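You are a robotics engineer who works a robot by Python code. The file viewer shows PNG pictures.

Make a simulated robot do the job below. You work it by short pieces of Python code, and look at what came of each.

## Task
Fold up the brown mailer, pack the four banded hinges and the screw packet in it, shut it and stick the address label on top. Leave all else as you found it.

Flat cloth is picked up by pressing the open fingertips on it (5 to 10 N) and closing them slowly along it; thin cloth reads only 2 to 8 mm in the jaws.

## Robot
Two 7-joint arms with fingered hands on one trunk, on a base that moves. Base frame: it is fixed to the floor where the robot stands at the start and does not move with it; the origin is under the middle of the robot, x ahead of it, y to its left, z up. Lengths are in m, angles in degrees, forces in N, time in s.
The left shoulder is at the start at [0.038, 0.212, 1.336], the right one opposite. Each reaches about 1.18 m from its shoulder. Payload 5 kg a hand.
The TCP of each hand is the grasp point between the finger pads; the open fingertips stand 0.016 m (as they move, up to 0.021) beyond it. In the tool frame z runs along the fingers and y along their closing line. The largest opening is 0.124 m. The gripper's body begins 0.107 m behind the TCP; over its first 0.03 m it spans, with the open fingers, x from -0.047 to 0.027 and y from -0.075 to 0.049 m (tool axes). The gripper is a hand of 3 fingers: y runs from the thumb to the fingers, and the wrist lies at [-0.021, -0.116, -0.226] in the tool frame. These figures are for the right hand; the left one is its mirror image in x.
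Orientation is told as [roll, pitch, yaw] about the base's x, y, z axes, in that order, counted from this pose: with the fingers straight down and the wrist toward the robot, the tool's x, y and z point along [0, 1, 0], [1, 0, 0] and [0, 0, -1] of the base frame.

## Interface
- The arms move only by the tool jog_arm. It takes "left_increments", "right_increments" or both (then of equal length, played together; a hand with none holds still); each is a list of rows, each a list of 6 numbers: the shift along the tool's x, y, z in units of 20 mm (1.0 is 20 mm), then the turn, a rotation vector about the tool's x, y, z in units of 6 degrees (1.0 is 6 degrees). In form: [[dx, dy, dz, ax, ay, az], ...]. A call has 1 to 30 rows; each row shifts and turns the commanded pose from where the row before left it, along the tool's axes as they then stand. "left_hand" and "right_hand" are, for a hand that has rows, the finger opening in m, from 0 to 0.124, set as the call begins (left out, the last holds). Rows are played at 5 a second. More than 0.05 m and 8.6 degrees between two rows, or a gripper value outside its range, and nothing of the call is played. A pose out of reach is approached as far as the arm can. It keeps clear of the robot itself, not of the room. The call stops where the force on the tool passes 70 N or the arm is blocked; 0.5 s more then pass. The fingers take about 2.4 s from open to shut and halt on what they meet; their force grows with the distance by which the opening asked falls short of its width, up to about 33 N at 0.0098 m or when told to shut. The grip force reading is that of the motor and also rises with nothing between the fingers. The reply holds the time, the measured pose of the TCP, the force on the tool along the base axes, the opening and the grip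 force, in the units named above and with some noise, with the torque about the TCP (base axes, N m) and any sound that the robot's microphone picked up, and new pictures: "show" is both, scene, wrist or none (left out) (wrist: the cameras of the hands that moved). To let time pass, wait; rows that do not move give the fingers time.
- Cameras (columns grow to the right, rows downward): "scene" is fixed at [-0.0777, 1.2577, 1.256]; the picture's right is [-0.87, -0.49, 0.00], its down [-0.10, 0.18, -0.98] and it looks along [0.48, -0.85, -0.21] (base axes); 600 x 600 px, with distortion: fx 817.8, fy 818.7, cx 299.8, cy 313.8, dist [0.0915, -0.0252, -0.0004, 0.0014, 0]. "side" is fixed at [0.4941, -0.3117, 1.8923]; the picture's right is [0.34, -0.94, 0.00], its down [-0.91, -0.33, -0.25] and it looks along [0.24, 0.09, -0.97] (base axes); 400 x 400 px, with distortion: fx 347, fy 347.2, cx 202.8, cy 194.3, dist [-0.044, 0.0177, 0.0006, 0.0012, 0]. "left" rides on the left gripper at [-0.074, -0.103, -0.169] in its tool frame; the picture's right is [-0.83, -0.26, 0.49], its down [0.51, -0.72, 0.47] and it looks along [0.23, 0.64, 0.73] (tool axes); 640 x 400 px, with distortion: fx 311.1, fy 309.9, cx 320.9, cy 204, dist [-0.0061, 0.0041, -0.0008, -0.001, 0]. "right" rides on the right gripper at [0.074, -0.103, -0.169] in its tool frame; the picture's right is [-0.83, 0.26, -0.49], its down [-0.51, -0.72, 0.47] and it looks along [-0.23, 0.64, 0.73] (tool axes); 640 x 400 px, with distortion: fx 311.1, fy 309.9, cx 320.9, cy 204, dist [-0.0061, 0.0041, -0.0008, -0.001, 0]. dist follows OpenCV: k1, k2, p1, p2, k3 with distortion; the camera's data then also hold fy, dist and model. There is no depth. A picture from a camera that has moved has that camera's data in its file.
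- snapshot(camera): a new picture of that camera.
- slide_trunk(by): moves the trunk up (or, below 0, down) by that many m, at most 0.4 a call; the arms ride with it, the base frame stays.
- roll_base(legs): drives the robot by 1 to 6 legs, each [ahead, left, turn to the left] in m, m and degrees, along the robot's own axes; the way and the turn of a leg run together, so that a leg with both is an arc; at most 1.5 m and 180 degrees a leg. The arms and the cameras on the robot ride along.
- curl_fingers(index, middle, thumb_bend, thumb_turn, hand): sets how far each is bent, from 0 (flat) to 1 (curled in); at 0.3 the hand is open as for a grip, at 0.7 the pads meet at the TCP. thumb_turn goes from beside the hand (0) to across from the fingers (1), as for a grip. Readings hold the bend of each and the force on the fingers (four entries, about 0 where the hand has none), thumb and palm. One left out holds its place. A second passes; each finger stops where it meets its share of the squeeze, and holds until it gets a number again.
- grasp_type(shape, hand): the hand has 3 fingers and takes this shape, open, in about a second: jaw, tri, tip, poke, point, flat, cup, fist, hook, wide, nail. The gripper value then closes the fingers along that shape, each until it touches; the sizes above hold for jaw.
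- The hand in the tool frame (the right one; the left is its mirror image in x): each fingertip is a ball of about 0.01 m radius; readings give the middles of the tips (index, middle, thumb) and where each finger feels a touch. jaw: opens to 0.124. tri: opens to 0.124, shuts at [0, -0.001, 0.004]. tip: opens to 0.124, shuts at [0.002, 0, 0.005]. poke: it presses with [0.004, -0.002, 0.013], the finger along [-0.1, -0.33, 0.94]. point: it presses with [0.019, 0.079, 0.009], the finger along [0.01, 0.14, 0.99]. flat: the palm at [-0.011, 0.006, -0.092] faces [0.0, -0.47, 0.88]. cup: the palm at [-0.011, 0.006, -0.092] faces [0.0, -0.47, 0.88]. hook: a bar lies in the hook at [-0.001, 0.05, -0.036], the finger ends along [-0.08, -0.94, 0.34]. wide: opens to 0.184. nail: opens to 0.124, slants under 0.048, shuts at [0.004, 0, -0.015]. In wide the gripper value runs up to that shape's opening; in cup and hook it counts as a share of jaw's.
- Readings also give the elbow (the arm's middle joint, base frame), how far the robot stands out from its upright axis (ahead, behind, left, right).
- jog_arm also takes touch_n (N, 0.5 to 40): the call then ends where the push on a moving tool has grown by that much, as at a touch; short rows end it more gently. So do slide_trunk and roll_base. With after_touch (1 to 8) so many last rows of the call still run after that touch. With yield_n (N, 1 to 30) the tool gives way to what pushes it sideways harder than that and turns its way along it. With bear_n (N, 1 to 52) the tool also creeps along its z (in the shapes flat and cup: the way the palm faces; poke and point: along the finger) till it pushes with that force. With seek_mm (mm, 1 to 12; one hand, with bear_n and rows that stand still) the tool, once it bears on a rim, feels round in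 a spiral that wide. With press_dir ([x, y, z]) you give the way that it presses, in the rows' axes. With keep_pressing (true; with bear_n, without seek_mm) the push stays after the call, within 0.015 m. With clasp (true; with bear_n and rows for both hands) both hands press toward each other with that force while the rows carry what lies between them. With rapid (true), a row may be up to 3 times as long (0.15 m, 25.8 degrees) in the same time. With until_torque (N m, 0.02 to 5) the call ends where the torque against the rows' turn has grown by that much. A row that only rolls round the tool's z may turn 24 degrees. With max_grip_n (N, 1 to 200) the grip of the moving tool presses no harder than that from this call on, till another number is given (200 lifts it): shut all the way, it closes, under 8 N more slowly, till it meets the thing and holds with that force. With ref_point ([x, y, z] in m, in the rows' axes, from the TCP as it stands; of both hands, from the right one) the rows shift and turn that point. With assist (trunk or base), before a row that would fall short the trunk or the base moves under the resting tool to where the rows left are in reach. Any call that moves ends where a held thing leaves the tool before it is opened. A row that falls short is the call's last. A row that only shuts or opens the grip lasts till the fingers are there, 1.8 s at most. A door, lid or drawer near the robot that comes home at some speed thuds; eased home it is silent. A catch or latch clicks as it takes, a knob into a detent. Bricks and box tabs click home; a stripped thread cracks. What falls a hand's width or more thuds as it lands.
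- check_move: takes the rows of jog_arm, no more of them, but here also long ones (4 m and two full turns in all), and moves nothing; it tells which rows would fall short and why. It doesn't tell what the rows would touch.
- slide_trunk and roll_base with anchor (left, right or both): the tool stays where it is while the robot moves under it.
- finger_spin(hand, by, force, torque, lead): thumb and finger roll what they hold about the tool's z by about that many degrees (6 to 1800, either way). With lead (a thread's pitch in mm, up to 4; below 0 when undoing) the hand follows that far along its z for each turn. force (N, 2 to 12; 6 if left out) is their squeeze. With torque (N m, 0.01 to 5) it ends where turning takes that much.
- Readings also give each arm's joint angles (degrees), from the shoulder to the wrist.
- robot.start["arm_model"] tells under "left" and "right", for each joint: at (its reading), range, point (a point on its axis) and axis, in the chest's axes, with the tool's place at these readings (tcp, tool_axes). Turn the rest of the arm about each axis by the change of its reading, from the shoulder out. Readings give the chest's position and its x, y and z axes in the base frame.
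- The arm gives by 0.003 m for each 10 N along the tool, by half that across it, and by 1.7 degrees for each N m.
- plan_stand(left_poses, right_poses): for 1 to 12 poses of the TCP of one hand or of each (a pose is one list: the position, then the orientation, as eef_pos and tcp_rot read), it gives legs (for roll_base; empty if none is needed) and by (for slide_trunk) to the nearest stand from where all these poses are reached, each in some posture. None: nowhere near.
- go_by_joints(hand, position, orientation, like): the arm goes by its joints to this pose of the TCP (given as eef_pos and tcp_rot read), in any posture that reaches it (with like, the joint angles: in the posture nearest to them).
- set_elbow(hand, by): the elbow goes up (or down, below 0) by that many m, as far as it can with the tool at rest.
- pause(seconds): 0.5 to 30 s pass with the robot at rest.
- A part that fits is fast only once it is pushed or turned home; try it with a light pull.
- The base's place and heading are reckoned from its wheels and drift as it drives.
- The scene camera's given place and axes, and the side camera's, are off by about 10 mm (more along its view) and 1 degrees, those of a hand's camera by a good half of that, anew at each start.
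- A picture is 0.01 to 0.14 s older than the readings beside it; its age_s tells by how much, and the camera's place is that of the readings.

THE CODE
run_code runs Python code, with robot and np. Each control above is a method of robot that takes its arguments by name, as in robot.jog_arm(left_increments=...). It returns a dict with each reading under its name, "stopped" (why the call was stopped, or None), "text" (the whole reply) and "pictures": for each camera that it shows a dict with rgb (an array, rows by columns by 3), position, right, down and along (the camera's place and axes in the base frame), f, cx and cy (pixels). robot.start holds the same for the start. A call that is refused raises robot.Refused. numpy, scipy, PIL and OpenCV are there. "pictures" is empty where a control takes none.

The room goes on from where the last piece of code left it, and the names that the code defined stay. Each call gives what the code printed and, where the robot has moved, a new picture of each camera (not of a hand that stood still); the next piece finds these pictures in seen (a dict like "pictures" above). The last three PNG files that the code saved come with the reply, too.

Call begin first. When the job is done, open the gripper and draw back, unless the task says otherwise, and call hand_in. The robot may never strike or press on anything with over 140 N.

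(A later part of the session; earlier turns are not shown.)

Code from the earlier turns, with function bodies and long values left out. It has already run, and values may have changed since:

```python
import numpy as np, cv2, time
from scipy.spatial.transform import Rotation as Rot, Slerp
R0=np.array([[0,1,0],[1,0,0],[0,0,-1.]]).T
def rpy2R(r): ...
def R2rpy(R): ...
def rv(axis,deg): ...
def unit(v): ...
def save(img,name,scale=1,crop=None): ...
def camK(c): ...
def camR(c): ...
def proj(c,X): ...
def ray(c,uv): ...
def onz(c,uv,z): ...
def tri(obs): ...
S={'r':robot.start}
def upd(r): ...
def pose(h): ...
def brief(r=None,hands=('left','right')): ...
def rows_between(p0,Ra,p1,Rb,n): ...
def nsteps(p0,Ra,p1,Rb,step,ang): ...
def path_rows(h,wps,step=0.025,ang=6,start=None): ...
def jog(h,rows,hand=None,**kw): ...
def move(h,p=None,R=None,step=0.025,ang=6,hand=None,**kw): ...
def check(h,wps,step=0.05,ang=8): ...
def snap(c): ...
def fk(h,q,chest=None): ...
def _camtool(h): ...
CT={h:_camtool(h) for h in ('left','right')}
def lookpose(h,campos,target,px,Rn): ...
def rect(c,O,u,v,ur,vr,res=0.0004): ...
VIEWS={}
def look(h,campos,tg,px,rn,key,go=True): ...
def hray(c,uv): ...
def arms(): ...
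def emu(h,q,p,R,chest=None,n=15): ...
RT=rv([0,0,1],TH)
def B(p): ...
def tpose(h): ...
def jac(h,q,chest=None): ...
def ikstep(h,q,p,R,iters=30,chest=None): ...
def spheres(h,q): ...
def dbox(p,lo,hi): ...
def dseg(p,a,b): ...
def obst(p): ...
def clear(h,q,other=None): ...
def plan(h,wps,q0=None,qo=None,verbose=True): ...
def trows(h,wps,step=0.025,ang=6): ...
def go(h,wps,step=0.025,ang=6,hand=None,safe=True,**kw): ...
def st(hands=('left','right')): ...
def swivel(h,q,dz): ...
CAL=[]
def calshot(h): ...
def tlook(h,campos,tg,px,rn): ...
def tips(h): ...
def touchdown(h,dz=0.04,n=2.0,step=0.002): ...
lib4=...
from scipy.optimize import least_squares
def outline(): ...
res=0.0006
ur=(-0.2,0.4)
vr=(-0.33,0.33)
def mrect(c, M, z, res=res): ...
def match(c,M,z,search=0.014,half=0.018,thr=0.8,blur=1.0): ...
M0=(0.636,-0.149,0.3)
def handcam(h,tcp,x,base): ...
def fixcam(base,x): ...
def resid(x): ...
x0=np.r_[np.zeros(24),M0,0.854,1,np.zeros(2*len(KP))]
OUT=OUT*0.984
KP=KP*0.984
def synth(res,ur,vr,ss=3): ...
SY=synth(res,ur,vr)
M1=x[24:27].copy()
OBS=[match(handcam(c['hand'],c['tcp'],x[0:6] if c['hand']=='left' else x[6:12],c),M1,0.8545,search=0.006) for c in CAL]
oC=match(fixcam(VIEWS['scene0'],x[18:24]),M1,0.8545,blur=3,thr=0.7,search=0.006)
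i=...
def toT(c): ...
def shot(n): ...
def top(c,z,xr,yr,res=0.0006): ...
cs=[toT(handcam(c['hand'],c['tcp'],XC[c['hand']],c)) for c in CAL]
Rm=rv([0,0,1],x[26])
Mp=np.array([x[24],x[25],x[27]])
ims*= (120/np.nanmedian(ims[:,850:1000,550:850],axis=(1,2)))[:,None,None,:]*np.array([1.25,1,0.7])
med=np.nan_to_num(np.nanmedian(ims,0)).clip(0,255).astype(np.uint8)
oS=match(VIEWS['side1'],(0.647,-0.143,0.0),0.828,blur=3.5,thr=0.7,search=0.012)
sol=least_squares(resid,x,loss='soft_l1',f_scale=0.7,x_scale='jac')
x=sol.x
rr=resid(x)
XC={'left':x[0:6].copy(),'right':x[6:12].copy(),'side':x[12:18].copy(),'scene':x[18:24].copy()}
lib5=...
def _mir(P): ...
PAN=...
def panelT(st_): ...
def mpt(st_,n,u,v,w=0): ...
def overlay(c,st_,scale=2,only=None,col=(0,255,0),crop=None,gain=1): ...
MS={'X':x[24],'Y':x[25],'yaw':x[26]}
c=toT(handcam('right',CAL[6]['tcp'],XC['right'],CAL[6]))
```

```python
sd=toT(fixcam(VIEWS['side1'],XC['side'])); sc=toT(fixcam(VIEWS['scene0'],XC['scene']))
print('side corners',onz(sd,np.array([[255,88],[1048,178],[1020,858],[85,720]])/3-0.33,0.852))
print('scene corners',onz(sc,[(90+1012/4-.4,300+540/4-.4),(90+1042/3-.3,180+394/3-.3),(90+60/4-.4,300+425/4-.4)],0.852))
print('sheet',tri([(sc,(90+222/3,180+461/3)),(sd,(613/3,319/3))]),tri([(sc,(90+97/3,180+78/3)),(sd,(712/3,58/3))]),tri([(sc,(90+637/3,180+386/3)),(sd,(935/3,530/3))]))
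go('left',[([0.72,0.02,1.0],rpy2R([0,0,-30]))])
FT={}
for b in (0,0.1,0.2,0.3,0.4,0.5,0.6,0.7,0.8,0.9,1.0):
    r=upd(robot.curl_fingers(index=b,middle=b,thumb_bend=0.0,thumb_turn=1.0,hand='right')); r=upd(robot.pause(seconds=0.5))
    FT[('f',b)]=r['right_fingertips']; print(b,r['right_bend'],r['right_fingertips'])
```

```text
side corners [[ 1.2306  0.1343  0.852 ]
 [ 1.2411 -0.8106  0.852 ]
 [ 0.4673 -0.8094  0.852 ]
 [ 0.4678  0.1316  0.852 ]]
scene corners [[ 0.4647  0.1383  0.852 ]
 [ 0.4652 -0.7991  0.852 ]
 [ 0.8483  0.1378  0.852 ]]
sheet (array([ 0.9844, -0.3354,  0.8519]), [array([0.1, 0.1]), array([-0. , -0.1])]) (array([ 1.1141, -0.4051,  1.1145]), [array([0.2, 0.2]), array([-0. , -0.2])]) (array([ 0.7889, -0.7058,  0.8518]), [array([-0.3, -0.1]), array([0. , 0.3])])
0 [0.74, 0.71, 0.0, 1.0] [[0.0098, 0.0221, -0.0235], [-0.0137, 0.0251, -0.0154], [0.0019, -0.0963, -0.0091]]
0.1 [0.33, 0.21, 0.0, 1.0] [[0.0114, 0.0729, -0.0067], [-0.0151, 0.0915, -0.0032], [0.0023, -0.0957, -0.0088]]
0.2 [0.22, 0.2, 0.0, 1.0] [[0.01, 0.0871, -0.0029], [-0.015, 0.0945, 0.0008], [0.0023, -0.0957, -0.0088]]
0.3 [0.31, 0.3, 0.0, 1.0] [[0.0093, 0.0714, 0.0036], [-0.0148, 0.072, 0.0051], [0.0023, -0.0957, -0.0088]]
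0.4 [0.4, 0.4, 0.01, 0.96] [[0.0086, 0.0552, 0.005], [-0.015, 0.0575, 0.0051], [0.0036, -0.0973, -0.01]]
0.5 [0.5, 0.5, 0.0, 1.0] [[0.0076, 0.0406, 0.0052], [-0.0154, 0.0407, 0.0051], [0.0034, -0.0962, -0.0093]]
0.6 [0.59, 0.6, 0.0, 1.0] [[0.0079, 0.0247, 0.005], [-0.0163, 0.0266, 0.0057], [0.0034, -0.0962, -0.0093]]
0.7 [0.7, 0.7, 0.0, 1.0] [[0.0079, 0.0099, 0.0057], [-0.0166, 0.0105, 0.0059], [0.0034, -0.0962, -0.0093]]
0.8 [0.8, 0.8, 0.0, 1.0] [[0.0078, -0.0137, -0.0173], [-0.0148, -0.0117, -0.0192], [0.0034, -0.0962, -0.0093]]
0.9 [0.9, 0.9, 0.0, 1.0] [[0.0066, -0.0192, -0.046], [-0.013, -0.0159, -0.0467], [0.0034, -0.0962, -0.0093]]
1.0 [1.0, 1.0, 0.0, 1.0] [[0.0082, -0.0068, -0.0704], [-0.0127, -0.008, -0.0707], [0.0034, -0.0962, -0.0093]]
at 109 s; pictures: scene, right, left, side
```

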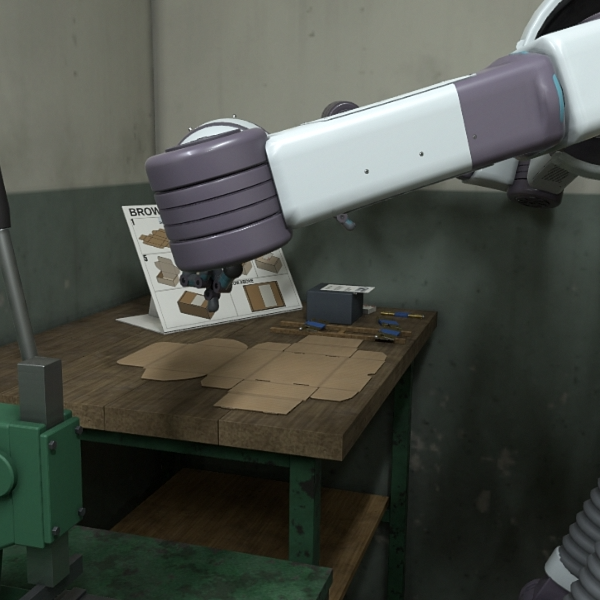

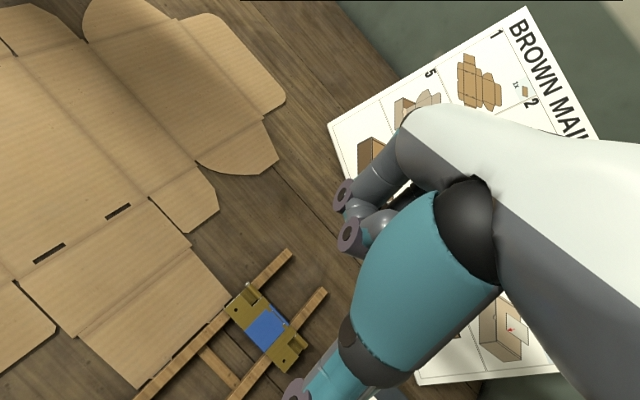

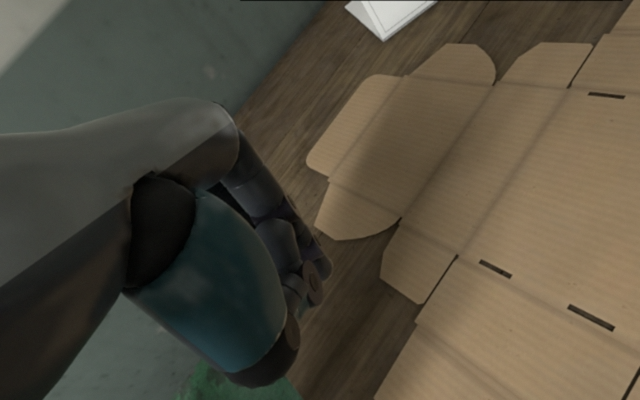

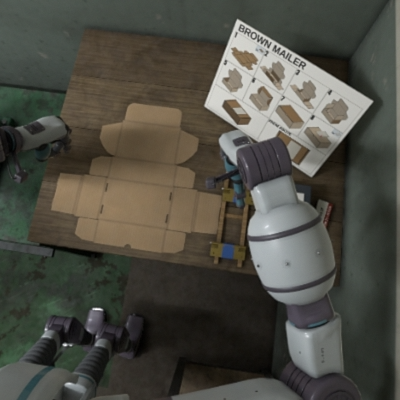

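```python
upd(robot.curl_fingers(index=0.1,middle=0.1,hand='right'))
for tt in (1.0,0.5,0.0):
  for b in ((0,0.15,0.3,0.4,0.5,0.6,0.7,0.85,1.0) if tt==1 else (0,0.3,0.7,1.0)):
    r=upd(robot.curl_fingers(thumb_bend=b,thumb_turn=tt,hand='right')); r=upd(robot.pause(seconds=0.5))
    FT[('t',tt,b)]=r['right_fingertips'][2]; print(tt,b,r['right_bend'],r['right_fingertips'][2])
def still(h,n=3,hand=None,**kw): return jog(h,[[0]*6]*n,hand,**kw)
upd(robot.grasp_type(shape='nail',hand='right'))
for w in (0.1,0.06,0.045,0.03,0.015,0.0):
    still('right',5,w); r=S['r']; print('nail',w,r['right_grip_width'],r['right_bend'],r['right_fingertips'])
still('right',5,0.03)
go('left',[([0.70,-0.12,1.03],rpy2R([-30,-10,-50]))])
save(shot('left')['rgb'],'a.png',2)
```

```text
1.0 0 [0.39, 0.27, 0.0, 1.0] [0.0034, -0.0962, -0.0093]
1.0 0.15 [0.15, 0.1, 0.23, 0.97] [0.0015, -0.0877, -0.004]
1.0 0.3 [0.1, 0.1, 0.31, 0.98] [0.0002, -0.0716, 0.0024]
1.0 0.4 [0.1, 0.1, 0.17, 1.0] [0.0029, -0.0682, 0.003]
1.0 0.5 [0.1, 0.1, 0.16, 1.0] [-0.003, -0.061, 0.004]
1.0 0.6 [0.1, 0.1, 0.15, 1.0] [-0.0039, -0.0497, 0.0063]
1.0 0.7 [0.1, 0.1, 0.16, 1.0] [-0.004, -0.0298, 0.0073]
1.0 0.85 [0.1, 0.1, 0.9, 1.0] [0.0005, -0.0033, 0.002]
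1.0 1.0 [0.1, 0.1, 1.0, 0.59] [0.0266, 0.0286, -0.0193]
0.5 0 [0.1, 0.1, 0.05, 0.49] [0.089, -0.0897, -0.0384]
0.5 0.3 [0.1, 0.1, 0.32, 0.52] [0.0888, -0.0682, -0.0259]
0.5 0.7 [0.1, 0.1, 0.34, 0.39] [0.0748, -0.016, -0.0126]
0.5 1.0 [0.1, 0.1, 1.0, 0.26] [0.0487, 0.0407, -0.0417]
0.0 0 [0.1, 0.1, 0.0, 0.05] [0.1312, -0.0567, -0.1099]
0.0 0.3 [0.1, 0.1, 0.29, 0.01] [0.1338, -0.0343, -0.0981]
0.0 0.7 [0.1, 0.1, 0.33, 0.11] [0.1207, 0.0087, -0.079]
0.0 1.0 [0.1, 0.1, 1.0, 0.23] [0.0614, 0.0502, -0.0611]
nail 0.1 0.0999 [0.37, 0.93, 0.38, 0.98] [[0.0003, 0.0594, 0.0046], [-0.0137, -0.0052, -0.0565], [-0.0006, -0.061, 0.0038]]
nail 0.06 0.0597 [0.55, 0.93, 0.44, 1.0] [[0.0009, 0.0396, -0.0055], [-0.0137, -0.0052, -0.0565], [0.0017, -0.0408, -0.0059]]
nail 0.045 0.0449 [0.65, 0.93, 0.47, 1.0] [[0.003, 0.0328, -0.0147], [-0.0128, -0.0038, -0.0559], [0.0024, -0.0327, -0.0161]]
nail 0.03 0.0304 [0.71, 0.93, 0.5, 1.0] [[0.0046, 0.0248, -0.014], [-0.0133, -0.0046, -0.0574], [0.0025, -0.026, -0.0172]]
nail 0.015 0.0164 [0.73, 0.93, 0.5, 1.0] [[0.0041, 0.0177, -0.0151], [-0.0133, -0.0046, -0.0574], [0.0032, -0.0191, -0.0173]]
nail 0.0 0.0002 [0.76, 0.99, 0.55, 1.0] [[0.0072, 0.0049, -0.015], [-0.0123, -0.0044, -0.0679], [0.0013, -0.0076, -0.0178]]
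at 155 s; pictures: scene, right, left, side, a.png
```

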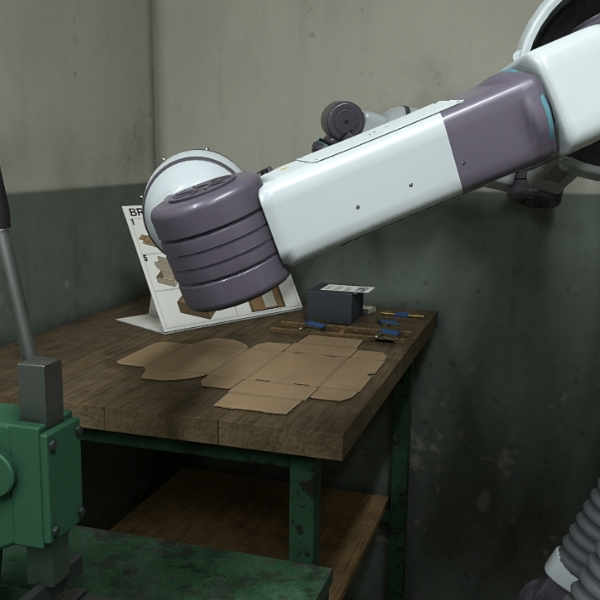

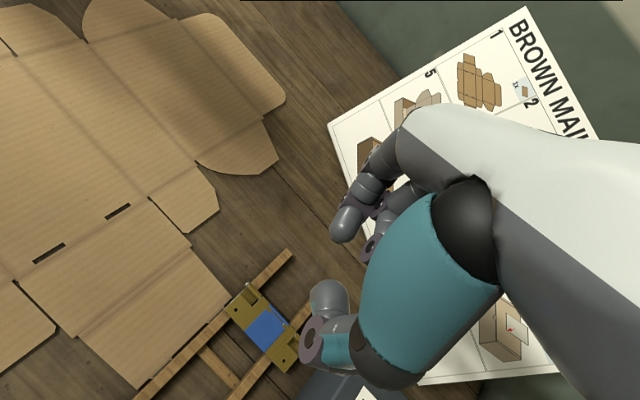

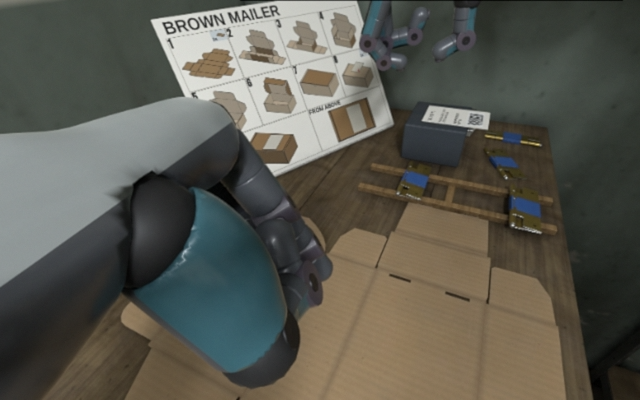

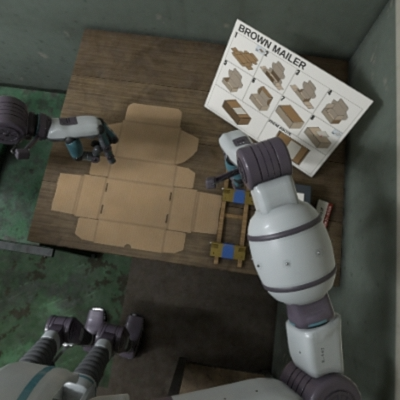

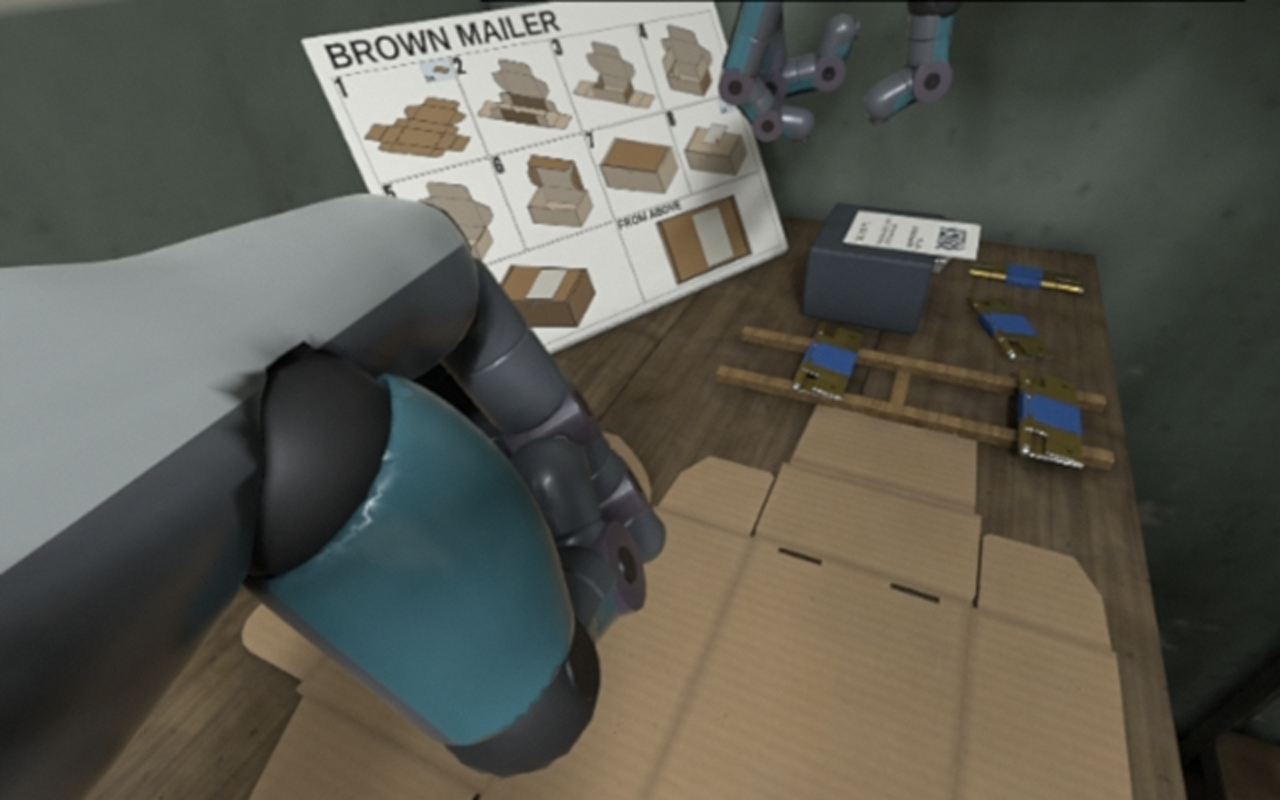

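```python
lib6=r'''
from scipy.optimize import least_squares
from scipy.ndimage import map_coordinates
from matplotlib.path import Path as _P
'''
try:
    exec(lib6)
except Exception as e: print(e)
lib6=r'''
from scipy.optimize import least_squares
from scipy.ndimage import map_coordinates
_BL=np.array([0.984,-0.335,0.852]); _TL=np.array([1.114,-0.405,1.1145]); _BR=np.array([0.789,-0.706,0.852])
SHC=(_TL+_BR)/2; SHU=unit(_BR-_BL); SHV=unit(_TL-_BL); SHN=np.cross(SHU,SHV)
def inpoly(P,Q):
    P=np.array(P); x,y=Q[:,0],Q[:,1]; ins=np.zeros(len(Q),bool)
    for (x1,y1),(x2,y2) in zip(P,np.roll(P,-1,0)):
        if y1!=y2: ins^=((y1>y)!=(y2>y))&(x<(x2-x1)*(y-y1)/(y2-y1)+x1)
    return ins
def _samples():
    out=[]
    for n,(par,hp,d,P) in PAN.items():
        P=np.array(P); area=np.sum(P[:,0]*np.roll(P[:,1],-1)-np.roll(P[:,0],-1)*P[:,1])
        for a,b in zip(P,np.roll(P,-1,0)):
            L=np.linalg.norm(b-a)
            if L<0.009: continue
            t=(b-a)/L; nrm=np.array([t[1],-t[0]])*np.sign(area); k=max(1,int(L/0.008))
            for s in (np.arange(k)+0.5)/k: out.append((n,a+(b-a)*s,t,nrm))
    return out
SAMP=_samples(); SN=np.array([s[0] for s in SAMP]); SP=np.array([np.r_[s[1],0] for s in SAMP]); STt=np.array([np.r_[s[2],0] for s in SAMP]); SNn=np.array([np.r_[s[3],0] for s in SAMP])
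def _world(st_,Q):
    T=panelT(st_); X=np.zeros_like(Q)
    for n,(R,t) in T.items(): m=SN==n; X[m]=Q[m]@R.T+t
    return X
def hits(st_,o,D):
    # nearest panel hit along rays o+s*D ; returns s and panel index
    T=panelT(st_); best=np.full(len(D),np.inf); who=np.full(len(D),-1)
    for i,(n,(R,t)) in enumerate(T.items()):
        ol=R.T@(o-t); Dl=D@R
        with np.errstate(all='ignore'): s=-ol[2]/Dl[:,2]
        Q=ol[:2]+Dl[:,:2]*s[:,None]; ok=(s>0)&(s<best)&inpoly(PAN[n][3],np.nan_to_num(Q))
        best[ok]=s[ok]; who[ok]=i
    return best,who
def cardmask(rgb):
    f=cv2.GaussianBlur(rgb.astype(np.float32),(0,0),0.8)+1; r,g,b=f[...,0],f[...,1],f[...,2]
    return (r>g*1.08)&(g>b*1.08)&(r>b*1.25)
def edgeobs(c,st_,rng,only=None):
    X=_world(st_,SP); o=np.array(c['position']); A=camR(c); Yc=(X-o)@A.T
    ok=(Yc[:,2]>0.03)&(np.abs(Yc[:,0]/Yc[:,2])<1.1)&(np.abs(Yc[:,1]/Yc[:,2])<0.7)
    s,_=hits(st_,o,X-o); ok&=(1-s)*np.linalg.norm(X-o,axis=1)<0.004
    uv=proj(c,X); tt=proj(c,_world(st_,SP+STt*0.001))-uv; tt/=np.linalg.norm(tt,axis=1,keepdims=True)+1e-9
    nn=np.c_[tt[:,1],-tt[:,0]]; sg=np.sign(np.sum(nn*(proj(c,_world(st_,SP+SNn*0.001))-uv),1)); nn*=sg[:,None]
    H,W=c['rgb'].shape[:2]; ok&=(uv[:,0]>rng+3)&(uv[:,0]<W-rng-3)&(uv[:,1]>rng+3)&(uv[:,1]<H-rng-3)
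    if only is not None: ok&=np.isin(SN,only)
    idx=np.where(ok)[0]
    if len(idx)==0: return idx,uv[idx],nn[idx],np.zeros(0)
    d_out=ray(c,uv[idx]+nn[idx]*2.5); d_in=ray(c,uv[idx]-nn[idx]*2.5)
    s1,w1=hits(st_,o,d_out); s2,w2=hits(st_,o,d_in); T=list(panelT(st_).values()); Ns=np.array([R[:,2] for R,t in T])
    cop=(w1>=0)&(w2>=0)&(np.abs(np.sum(Ns[w1]*Ns[w2],1))>0.9)&(np.abs(s1-s2)<0.012)
    keep=~cop&(w2>=0); idx=idx[keep]; sil=(w1<0)[keep]
    if '_g' not in c: c['_g']=np.log(cv2.GaussianBlur(c['rgb'].astype(np.float32)[...,0],(0,0),0.7)+8); c['_m']=cardmask(c['rgb']).astype(np.float32)
    ss=np.arange(-rng-1,rng+1.01,0.5); P=uv[idx,None,:]+nn[idx,None,:]*ss[None,:,None]
    prof=sum(map_coordinates(c['_g'],[(P+tt[idx,None,:]*k)[...,1],(P+tt[idx,None,:]*k)[...,0]],order=1,mode='nearest') for k in (-1.5,0,1.5))/3
    g=np.abs(prof[:,4:]-prof[:,:-4]); s0=ss[2:-2]
    Pm=P[:,2:-2]-nn[idx,None,:]*2.5; mk=map_coordinates(c['_m'],[Pm[...,1],Pm[...,0]],order=1,mode='nearest')
    sc_=g*mk*np.exp(-0.5*(s0/(rng*0.9))**2); j=sc_.argmax(1); ar=np.arange(len(idx)); w=(g*mk)[ar,j]
    j=np.clip(j,1,len(s0)-2); den=g[ar,j-1]-2*g[ar,j]+g[ar,j+1]; off=np.clip(0.5*(g[ar,j-1]-g[ar,j+1])/np.where(den<-1e-6,den,-1e9),-1,1)*0.5
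    good=w>0.07
    return idx[good],(uv[idx]+nn[idx]*(s0[j]+off)[:,None])[good],nn[idx][good],np.minimum(w[good]/0.25,1)
def fit(cams,st0,keys,rngs=(8,5,3,2),only=None,verbose=True):
    st_=dict(st0); sc_=np.array([0.001 if k in 'XYZ' else 1.0 for k in keys])
    for rng in rngs:
        ob=[edgeobs(c,st_,rng*(0.5 if c['rgb'].shape[1]==400 and rng>3 else 1),only) for c in cams]; x0=np.array([st_.get(k,0.854 if k=='Z' else 0) for k in keys],float)
        def f(z):
            s2={**st_,**dict(zip(keys,x0+z*sc_))}; X=_world(s2,SP)
            return np.concatenate([np.sum((proj(c,X[i])-uv)*nn,1)*w for c,(i,uv,nn,w) in zip(cams,ob) if len(i)]+[z*0.05])
        so=least_squares(f,np.zeros(len(keys)),loss='cauchy',f_scale=max(0.7,rng/4),max_nfev=15)
        st_.update({k:float(v) for k,v in zip(keys,x0+so.x*sc_)})
    if verbose: print('fit',{k:round(st_[k],4 if k in 'XYZ' else 1) for k in keys},'n',[len(o[0]) for o in ob],'med %.2f'%np.median(np.abs(so.fun)))
    return st_
def fitpts(obs,st0,keys):
    # obs: (camera, panel, (u,v), pixel)
    sc_=np.array([0.001 if k in 'XYZ' else 1.0 for k in keys]); x0=np.array([st0.get(k,0.854 if k=='Z' else 0) for k in keys],float)
    def f(z):
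        s2={**st0,**dict(zip(keys,x0+z*sc_))}
        return np.concatenate([proj(c,mpt(s2,n,*uv))[0]-np.array(px) for c,n,uv,px in obs]+[z*0.01])
    so=least_squares(f,np.zeros(len(keys))); s2={**st0,**{k:float(v) for k,v in zip(keys,x0+so.x*sc_)}}
    print('fitpts',{k:round(s2[k],4 if k in 'XYZ' else 1) for k in keys},np.round(so.fun[:-len(keys)],1)); return s2
def shots(names=('side','scene','left','right')):
    return {n:shot(n) for n in names}
def show(C,st_,name='a.png',gain=1.3):
    ims=[]
    ctr=np.array([st_['X']+0.04,st_['Y'],0.90])
    def crop(c,half,scale):
        u,v=proj(c,ctr)[0]; H,W=c['rgb'].shape[:2]; u=int(np.clip(u,half[0],W-half[0])); v=int(np.clip(v,half[1],H-half[1]))
        return overlay(c,st_,scale,crop=(u-half[0],v-half[1],u+half[0],v+half[1]),gain=gain)
    a=cv2.resize(crop(C['side'],(104,80),4),(800,615),interpolation=cv2.INTER_AREA); b=cv2.resize(crop(C['scene'],(156,120),3),(800,615),interpolation=cv2.INTER_AREA)
    rows=[np.hstack([a,b])]
    if 'left' in C: rows.append(np.hstack([cv2.resize(overlay(C[n],st_,2),(800,500),interpolation=cv2.INTER_AREA) for n in ('left','right')]))
    save(np.vstack(rows),name)
def tips(h):
    p,R=tpose(h); return np.array(S['r'][h+'_fingertips'])@R.T+p
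def still(h,n=3,hand=None,**kw): return jog(h,[[0]*6]*n,hand,**kw)
def wait(s=0.5): return upd(robot.pause(seconds=s))
def tipwps(h,i,wps):
    off=np.array(S['r'][h+'_fingertips'][i]) if isinstance(i,int) else np.array(i)
    return [(np.array(p)-R@off,R) for p,R in wps]
'''
open('/workdir/lib6.py','w').write(lib6); exec(lib6)
C=shots(); t0=time.time()
MS=fit(list(C.values()),{'X':0.63,'Y':-0.172,'yaw':-1.5},['X','Y','yaw'],rngs=(12,8,5,3,2)); print(time.time()-t0)
show(C,MS)
```

```text
No module named 'matplotlib'
<string>:50: RuntimeWarning: invalid value encountered in subtract
fit {'X': 0.6289, 'Y': -0.1731, 'yaw': -0.0} n [202, 428, 96, 148] med 0.34
1.586761713027954
at 155 s; pictures: a.png
```

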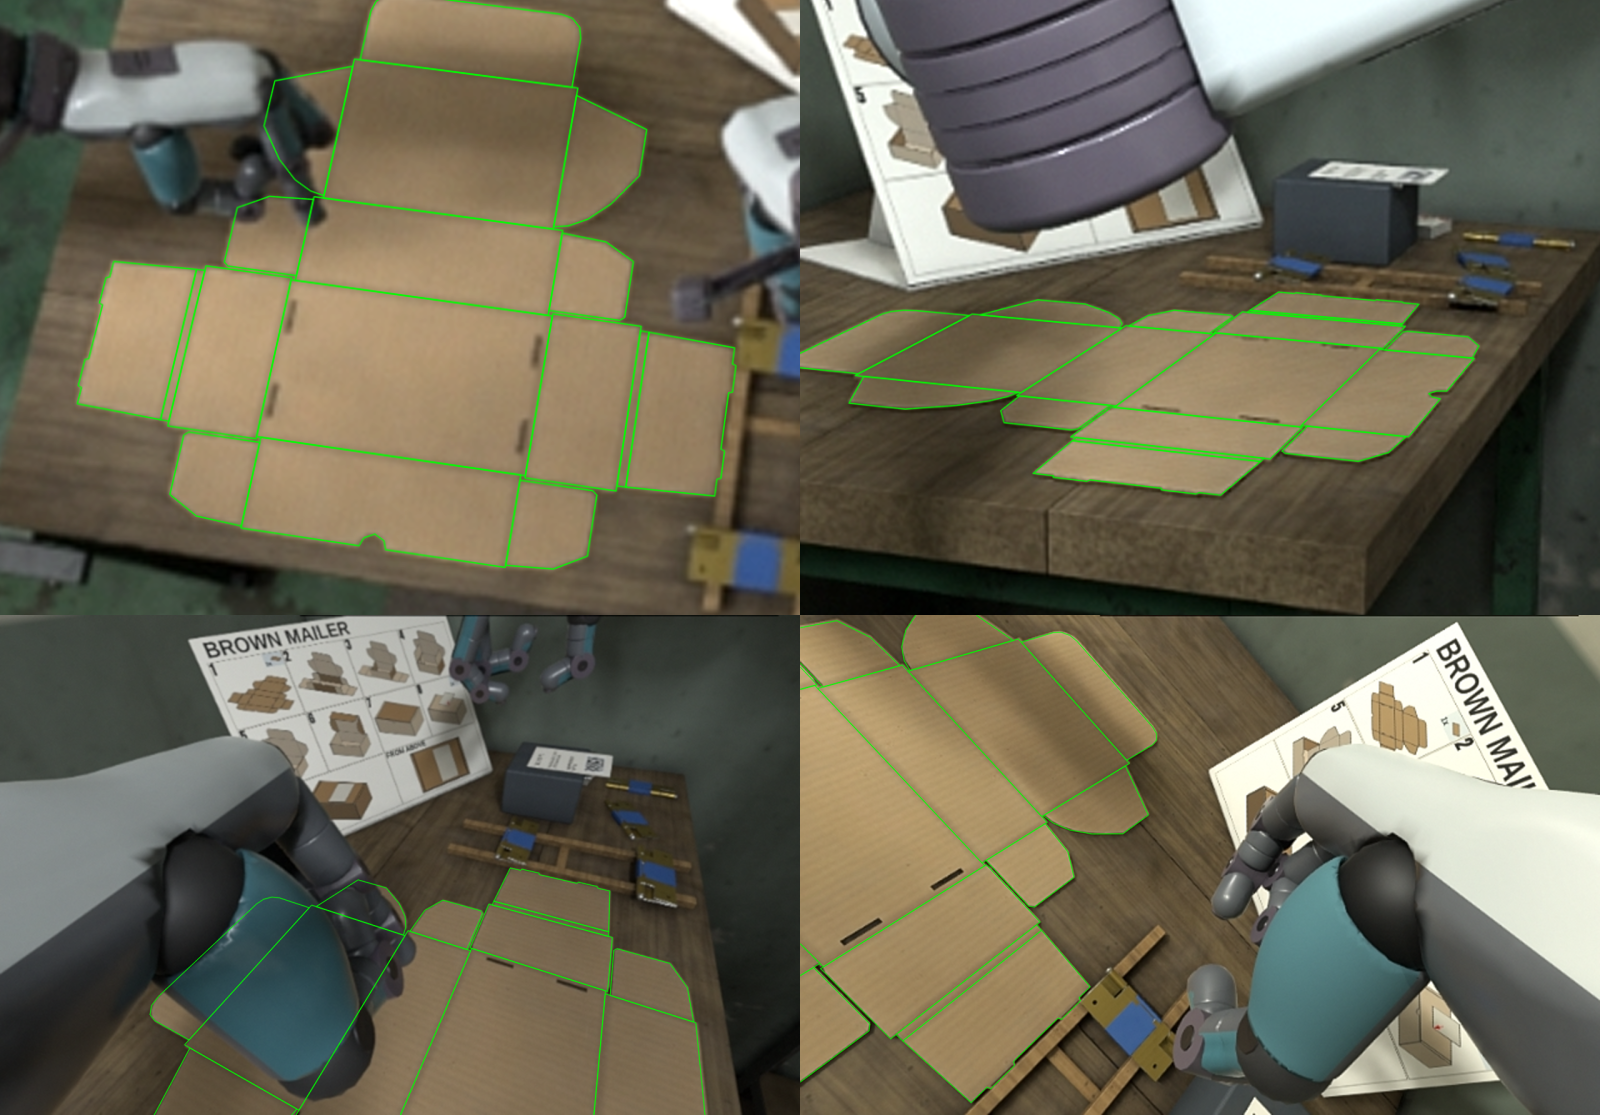

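```python
import warnings; warnings.filterwarnings('ignore')
go('left',[([0.68,-0.12,1.0],rpy2R([0,0,-60]))])
upd(robot.grasp_type(shape='jaw',hand='left')); still('left',5,0.08); print(S['r']['left_fingertips'])
RL=rpy2R([0,0,-75])
plan('left',[([0.65,-0.19,0.90],RL),([0.65,-0.19,0.87],RL),([0.68,-0.10,0.87],RL)])
go('left',[([0.65,-0.19,0.92],RL),([0.65,-0.19,0.882],RL)]); st(('left',)); print(tips('left'))
def down(h,dz=0.02,n=4.0,step=0.002):
    p,R=tpose(h); r=jog(h,trows(h,[(p-[0,0,dz],R)],step),touch_n=n); wait(); 
    print('touched' if r['stopped'] else 'NO TOUCH','tips z',tips(h)[:,2],'F',RT.T@np.array(S['last'][h+'_mean force']),S['r'][h+'_finger forces']); return r
down('left',0.02,4)
```

```text
[[-0.0076, 0.049, 0.0057], [0.0154, 0.0503, 0.0053], [0.0002, -0.0513, 0.0031]]
plan left: err 0.0000 room 0.071 ('elbow', 'press') other 0.224 ('palm', 'palm') jmarg 31(j4) q=[84, 31, -92, 106, 66, -45, 2] elbow=[0.54 0.43 1.17]
t=161.7 stop=None
  L p=[ 0.6473 -0.19    0.88  ] rpy=[ -0.2   0.1 -74.8] F=[-0.3 -0.3  0.8] w=0.0810 g=0.1 ff=[0.0, 0.0, 0.0, 0.0, 0.0, 0.1] el=[0.56 0.36 1.15] q=[83, 22, -92, 105, 59, -50, 12]
[[ 0.6528 -0.2392  0.8742]
 [ 0.6753 -0.2345  0.8746]
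 [ 0.634  -0.1404  0.877 ]]
touched tips z [0.8647 0.8652 0.8672] F [-0.3011 -0.0679  1.1   ] [0.1, 1.9, 0.1, 0.0, 0.0, 0.0]
at 164 s; pictures: scene, left, side
```

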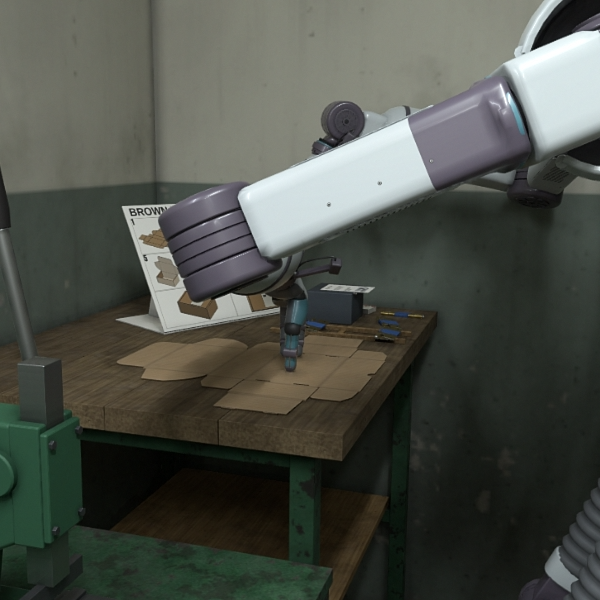

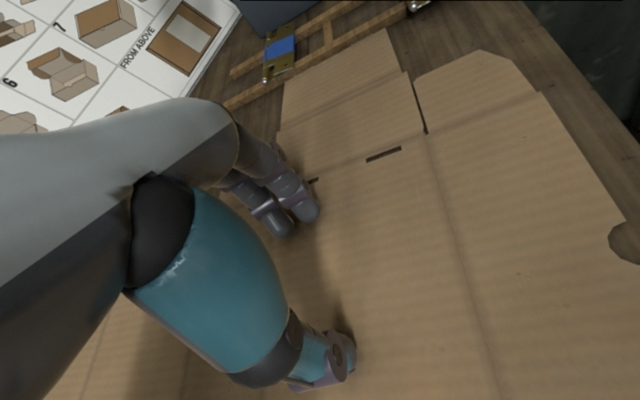

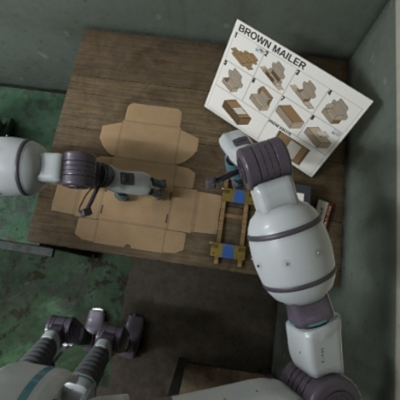

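```python
p,R=tpose('left'); RL=rpy2R([0,1.3,-75])
go('left',[(p,RL)])
r=still('left',5,bear_n=6); st(('left',)); print(tips('left'))
p,R=tpose('left')
r=jog('left',trows('left',[(p+[0.035,0.09,0],R)],0.006),bear_n=6); st(('left',)); print(tips('left'))
C=shots(); MS=fit(list(C.values()),{'X':0.664,'Y':-0.083,'yaw':0},['X','Y','yaw'],rngs=(12,8,5,3,2)); show(C,MS)
```

```text
t=166.4 stop=None
  L p=[ 0.65   -0.1896  0.8702] rpy=[ -0.    1.  -75.2] F=[0.9 0.7 5.3] w=0.0805 g=0.1 ff=[2.1, 4.9, 0.1, 0.1, 0.0, 0.0] el=[0.56 0.35 1.15] q=[82, 21, -92, 103, 59, -50, 11]
  extra: {'left_touch': [[-0.0128, 0.0531, 0.0155], [0.0122, 0.0494, 0.0162], None]}
[[ 0.6559 -0.2399  0.8643]
 [ 0.6773 -0.2338  0.8641]
 [ 0.6371 -0.14    0.868 ]]
t=170.3 stop=None
  L p=[ 0.6822 -0.1     0.8688] rpy=[  0.    1.  -75.4] F=[-1.8 -2.1  5.8] w=0.0806 g=0.0 ff=[0.0, 4.7, 0.0, 0.0, 0.0, 0.1] el=[0.54 0.43 1.16] q=[83, 30, -91, 105, 67, -47, 1]
  extra: {'left_touch': [None, [0.0109, 0.049, 0.0162], None]}
[[ 0.687  -0.1504  0.8627]
 [ 0.7089 -0.1432  0.8635]
 [ 0.6694 -0.0503  0.8666]]
fit {'X': 0.6479, 'Y': -0.103, 'yaw': -3.4} n [61, 293, 20, 25] med 0.52
at 170 s; pictures: scene, left, side, a.png
```

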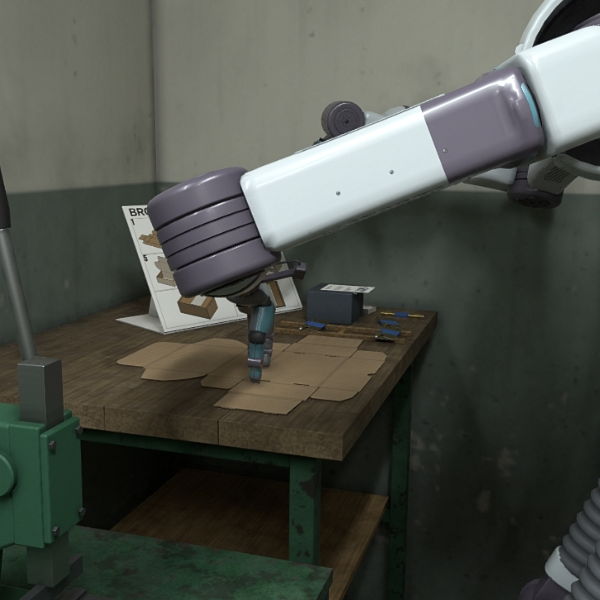

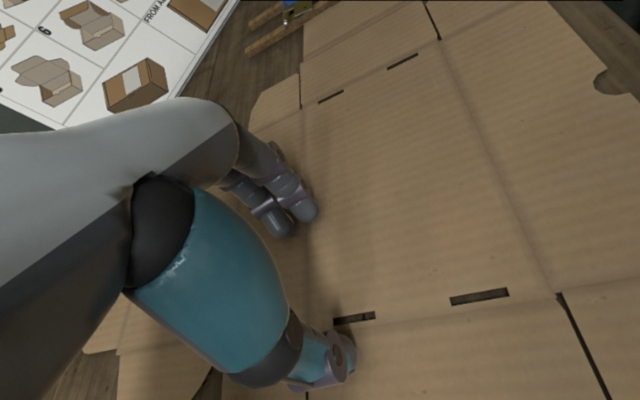

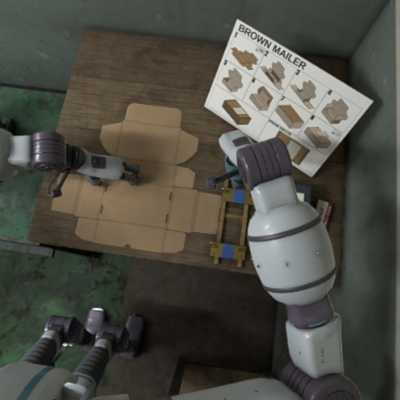

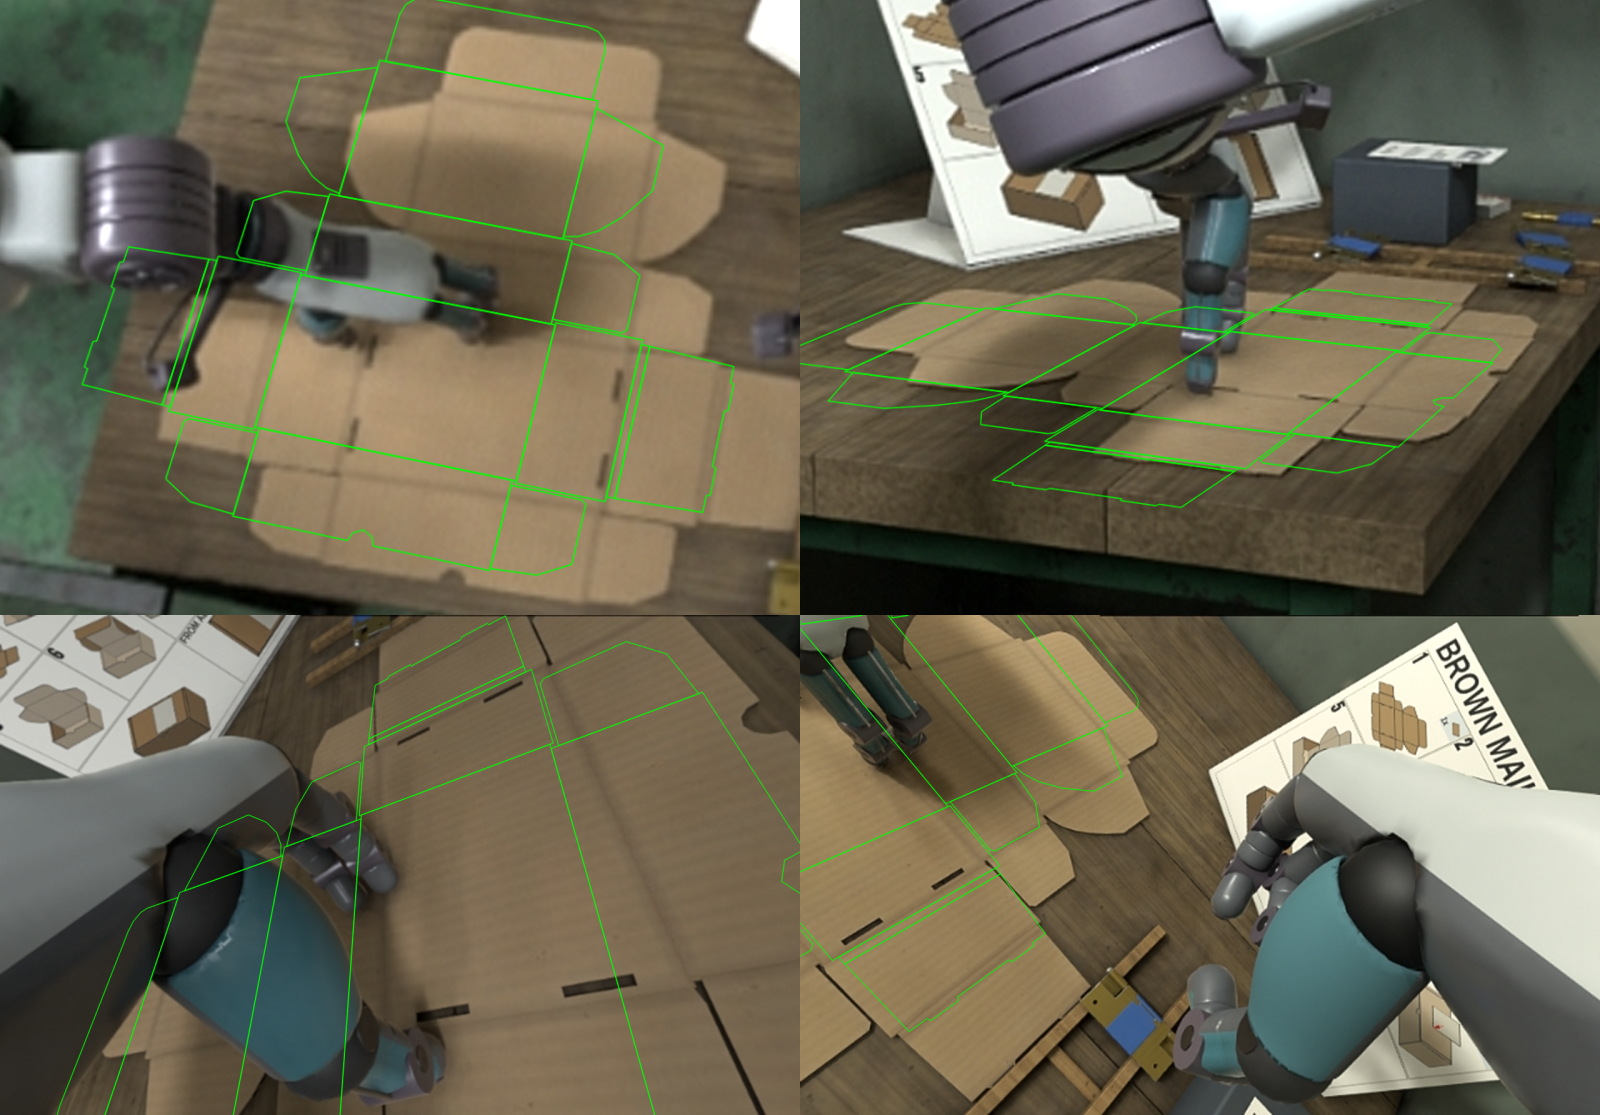

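```python
def ori(yaw,a=0,b=0): return rv([0,0,1],yaw)@R0@rv([1,0,0],a)@rv([0,1,0],b)
MS={'X':0.6289,'Y':-0.1731,'yaw':0.0}
p,R=tpose('left'); go('left',[(p+[0,0,0.04],R),([0.70,-0.05,1.0],ori(-10))])
upd(robot.grasp_type(shape='fist',hand='right'))
p,R=tlook('right',[0.66,-0.27,1.07],[0.70,-0.05,1.05],(180,190),R2rpy(ori(50,-40))); print(p,R2rpy(R)); plan('right',[(p,R)])
```

```text
[ 0.7928 -0.1091  1.0423] [ 10.6925 -52.5272  61.7317]
plan right: err 0.0002 room 0.062 ('upper', 'rack') other 0.089 ('palm', 'palm') jmarg 30(j4) q=[36, 29, -10, 98, 110, -59, -59] elbow=[ 0.32 -0.43  0.95]
at 175 s; pictures: scene, right, left, side
```

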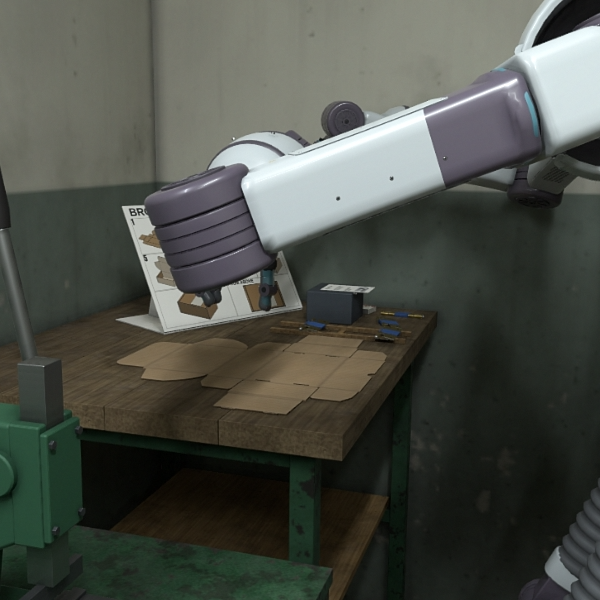

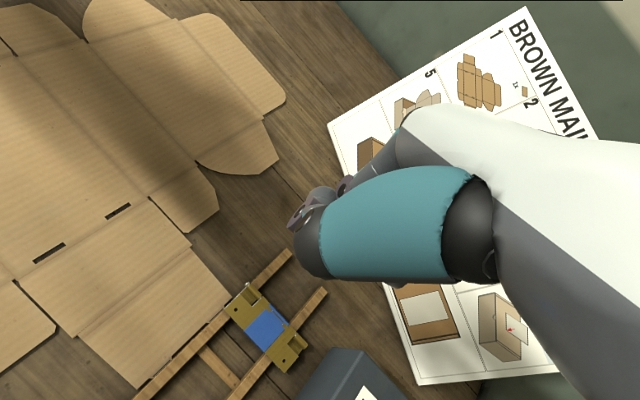

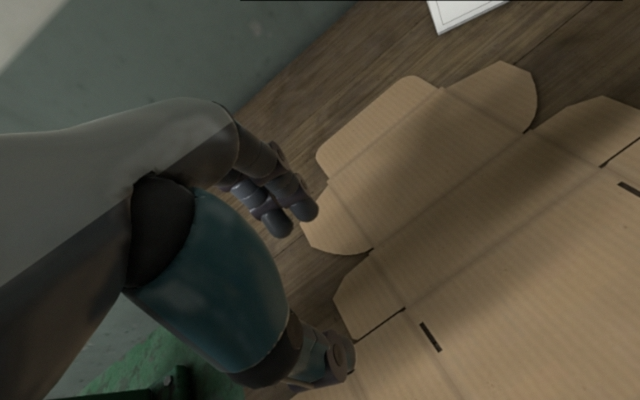

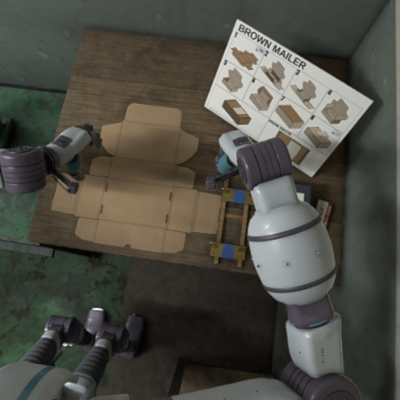

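```python
lib4=lib4.replace("'disp':","'parts':dbox(p,[0.475,-0.80,0.8],[0.80,-0.425,0.882]),'disp':"); open('/workdir/lib4.py','w').write(lib4); exec(lib4); exec(lib6)
go('left',[([0.70,-0.05,1.08],ori(-10))])
p,R=tlook('right',[0.66,-0.27,1.15],[0.70,-0.05,1.13],(170,190),R2rpy(ori(50,-40))); plan('right',[(p,R)])
go('right',[(p,R)]); wait()
def handview(c,h='left',res=0.0004,xo=-0.008):
    p,R=tpose(h); im=rect(c,p+R[:,0]*xo,R[:,1],-R[:,2],(-0.13,0.13),(-0.03,0.19),res)
    im=np.clip(im*1.3,0,255).astype(np.uint8)
    for yy in np.arange(-0.12,0.13,0.02):
        for zz in np.arange(-0.02,0.19,0.02): cv2.circle(im,(int((yy+0.13)/res),int((0.19-zz)/res)),1,(255,255,0),-1)
    cv2.drawMarker(im,(int(0.13/res),int(0.19/res)),(255,0,0))
    for t in S['r'][h+'_fingertips']: cv2.circle(im,(int((t[1]+0.13)/res),int((0.19+t[2])/res)),2,(0,255,0),-1)
    return im
HV=[handview(shot('right'))]
still('left',5,0.0); wait(); HV.append(handview(shot('right')))
upd(robot.grasp_type(shape='nail',hand='left')); still('left',5,0.04); wait(); HV.append(handview(shot('right')))
upd(robot.grasp_type(shape='point',hand='left')); wait(1); HV.append(handview(shot('right'))); print(S['r']['left_fingertips'],S['r']['left_bend'])
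save(np.vstack([np.hstack(HV[:2]),np.hstack(HV[2:])]),'a.png')
```

```text
plan right: err 0.0002 room 0.063 ('upper', 'rack') other 0.092 ('palm', 'palm') jmarg 30(j4) q=[40, 31, -9, 103, 108, -57, -49] elbow=[ 0.34 -0.45  0.97]
[[-0.0201, 0.0783, -0.0003], [0.0137, -0.0092, -0.0707], [-0.0228, 0.0377, -0.0332]] [0.28, 1.0, 1.0, 0.86]
at 191 s; pictures: scene, right, left, side, a.png
```

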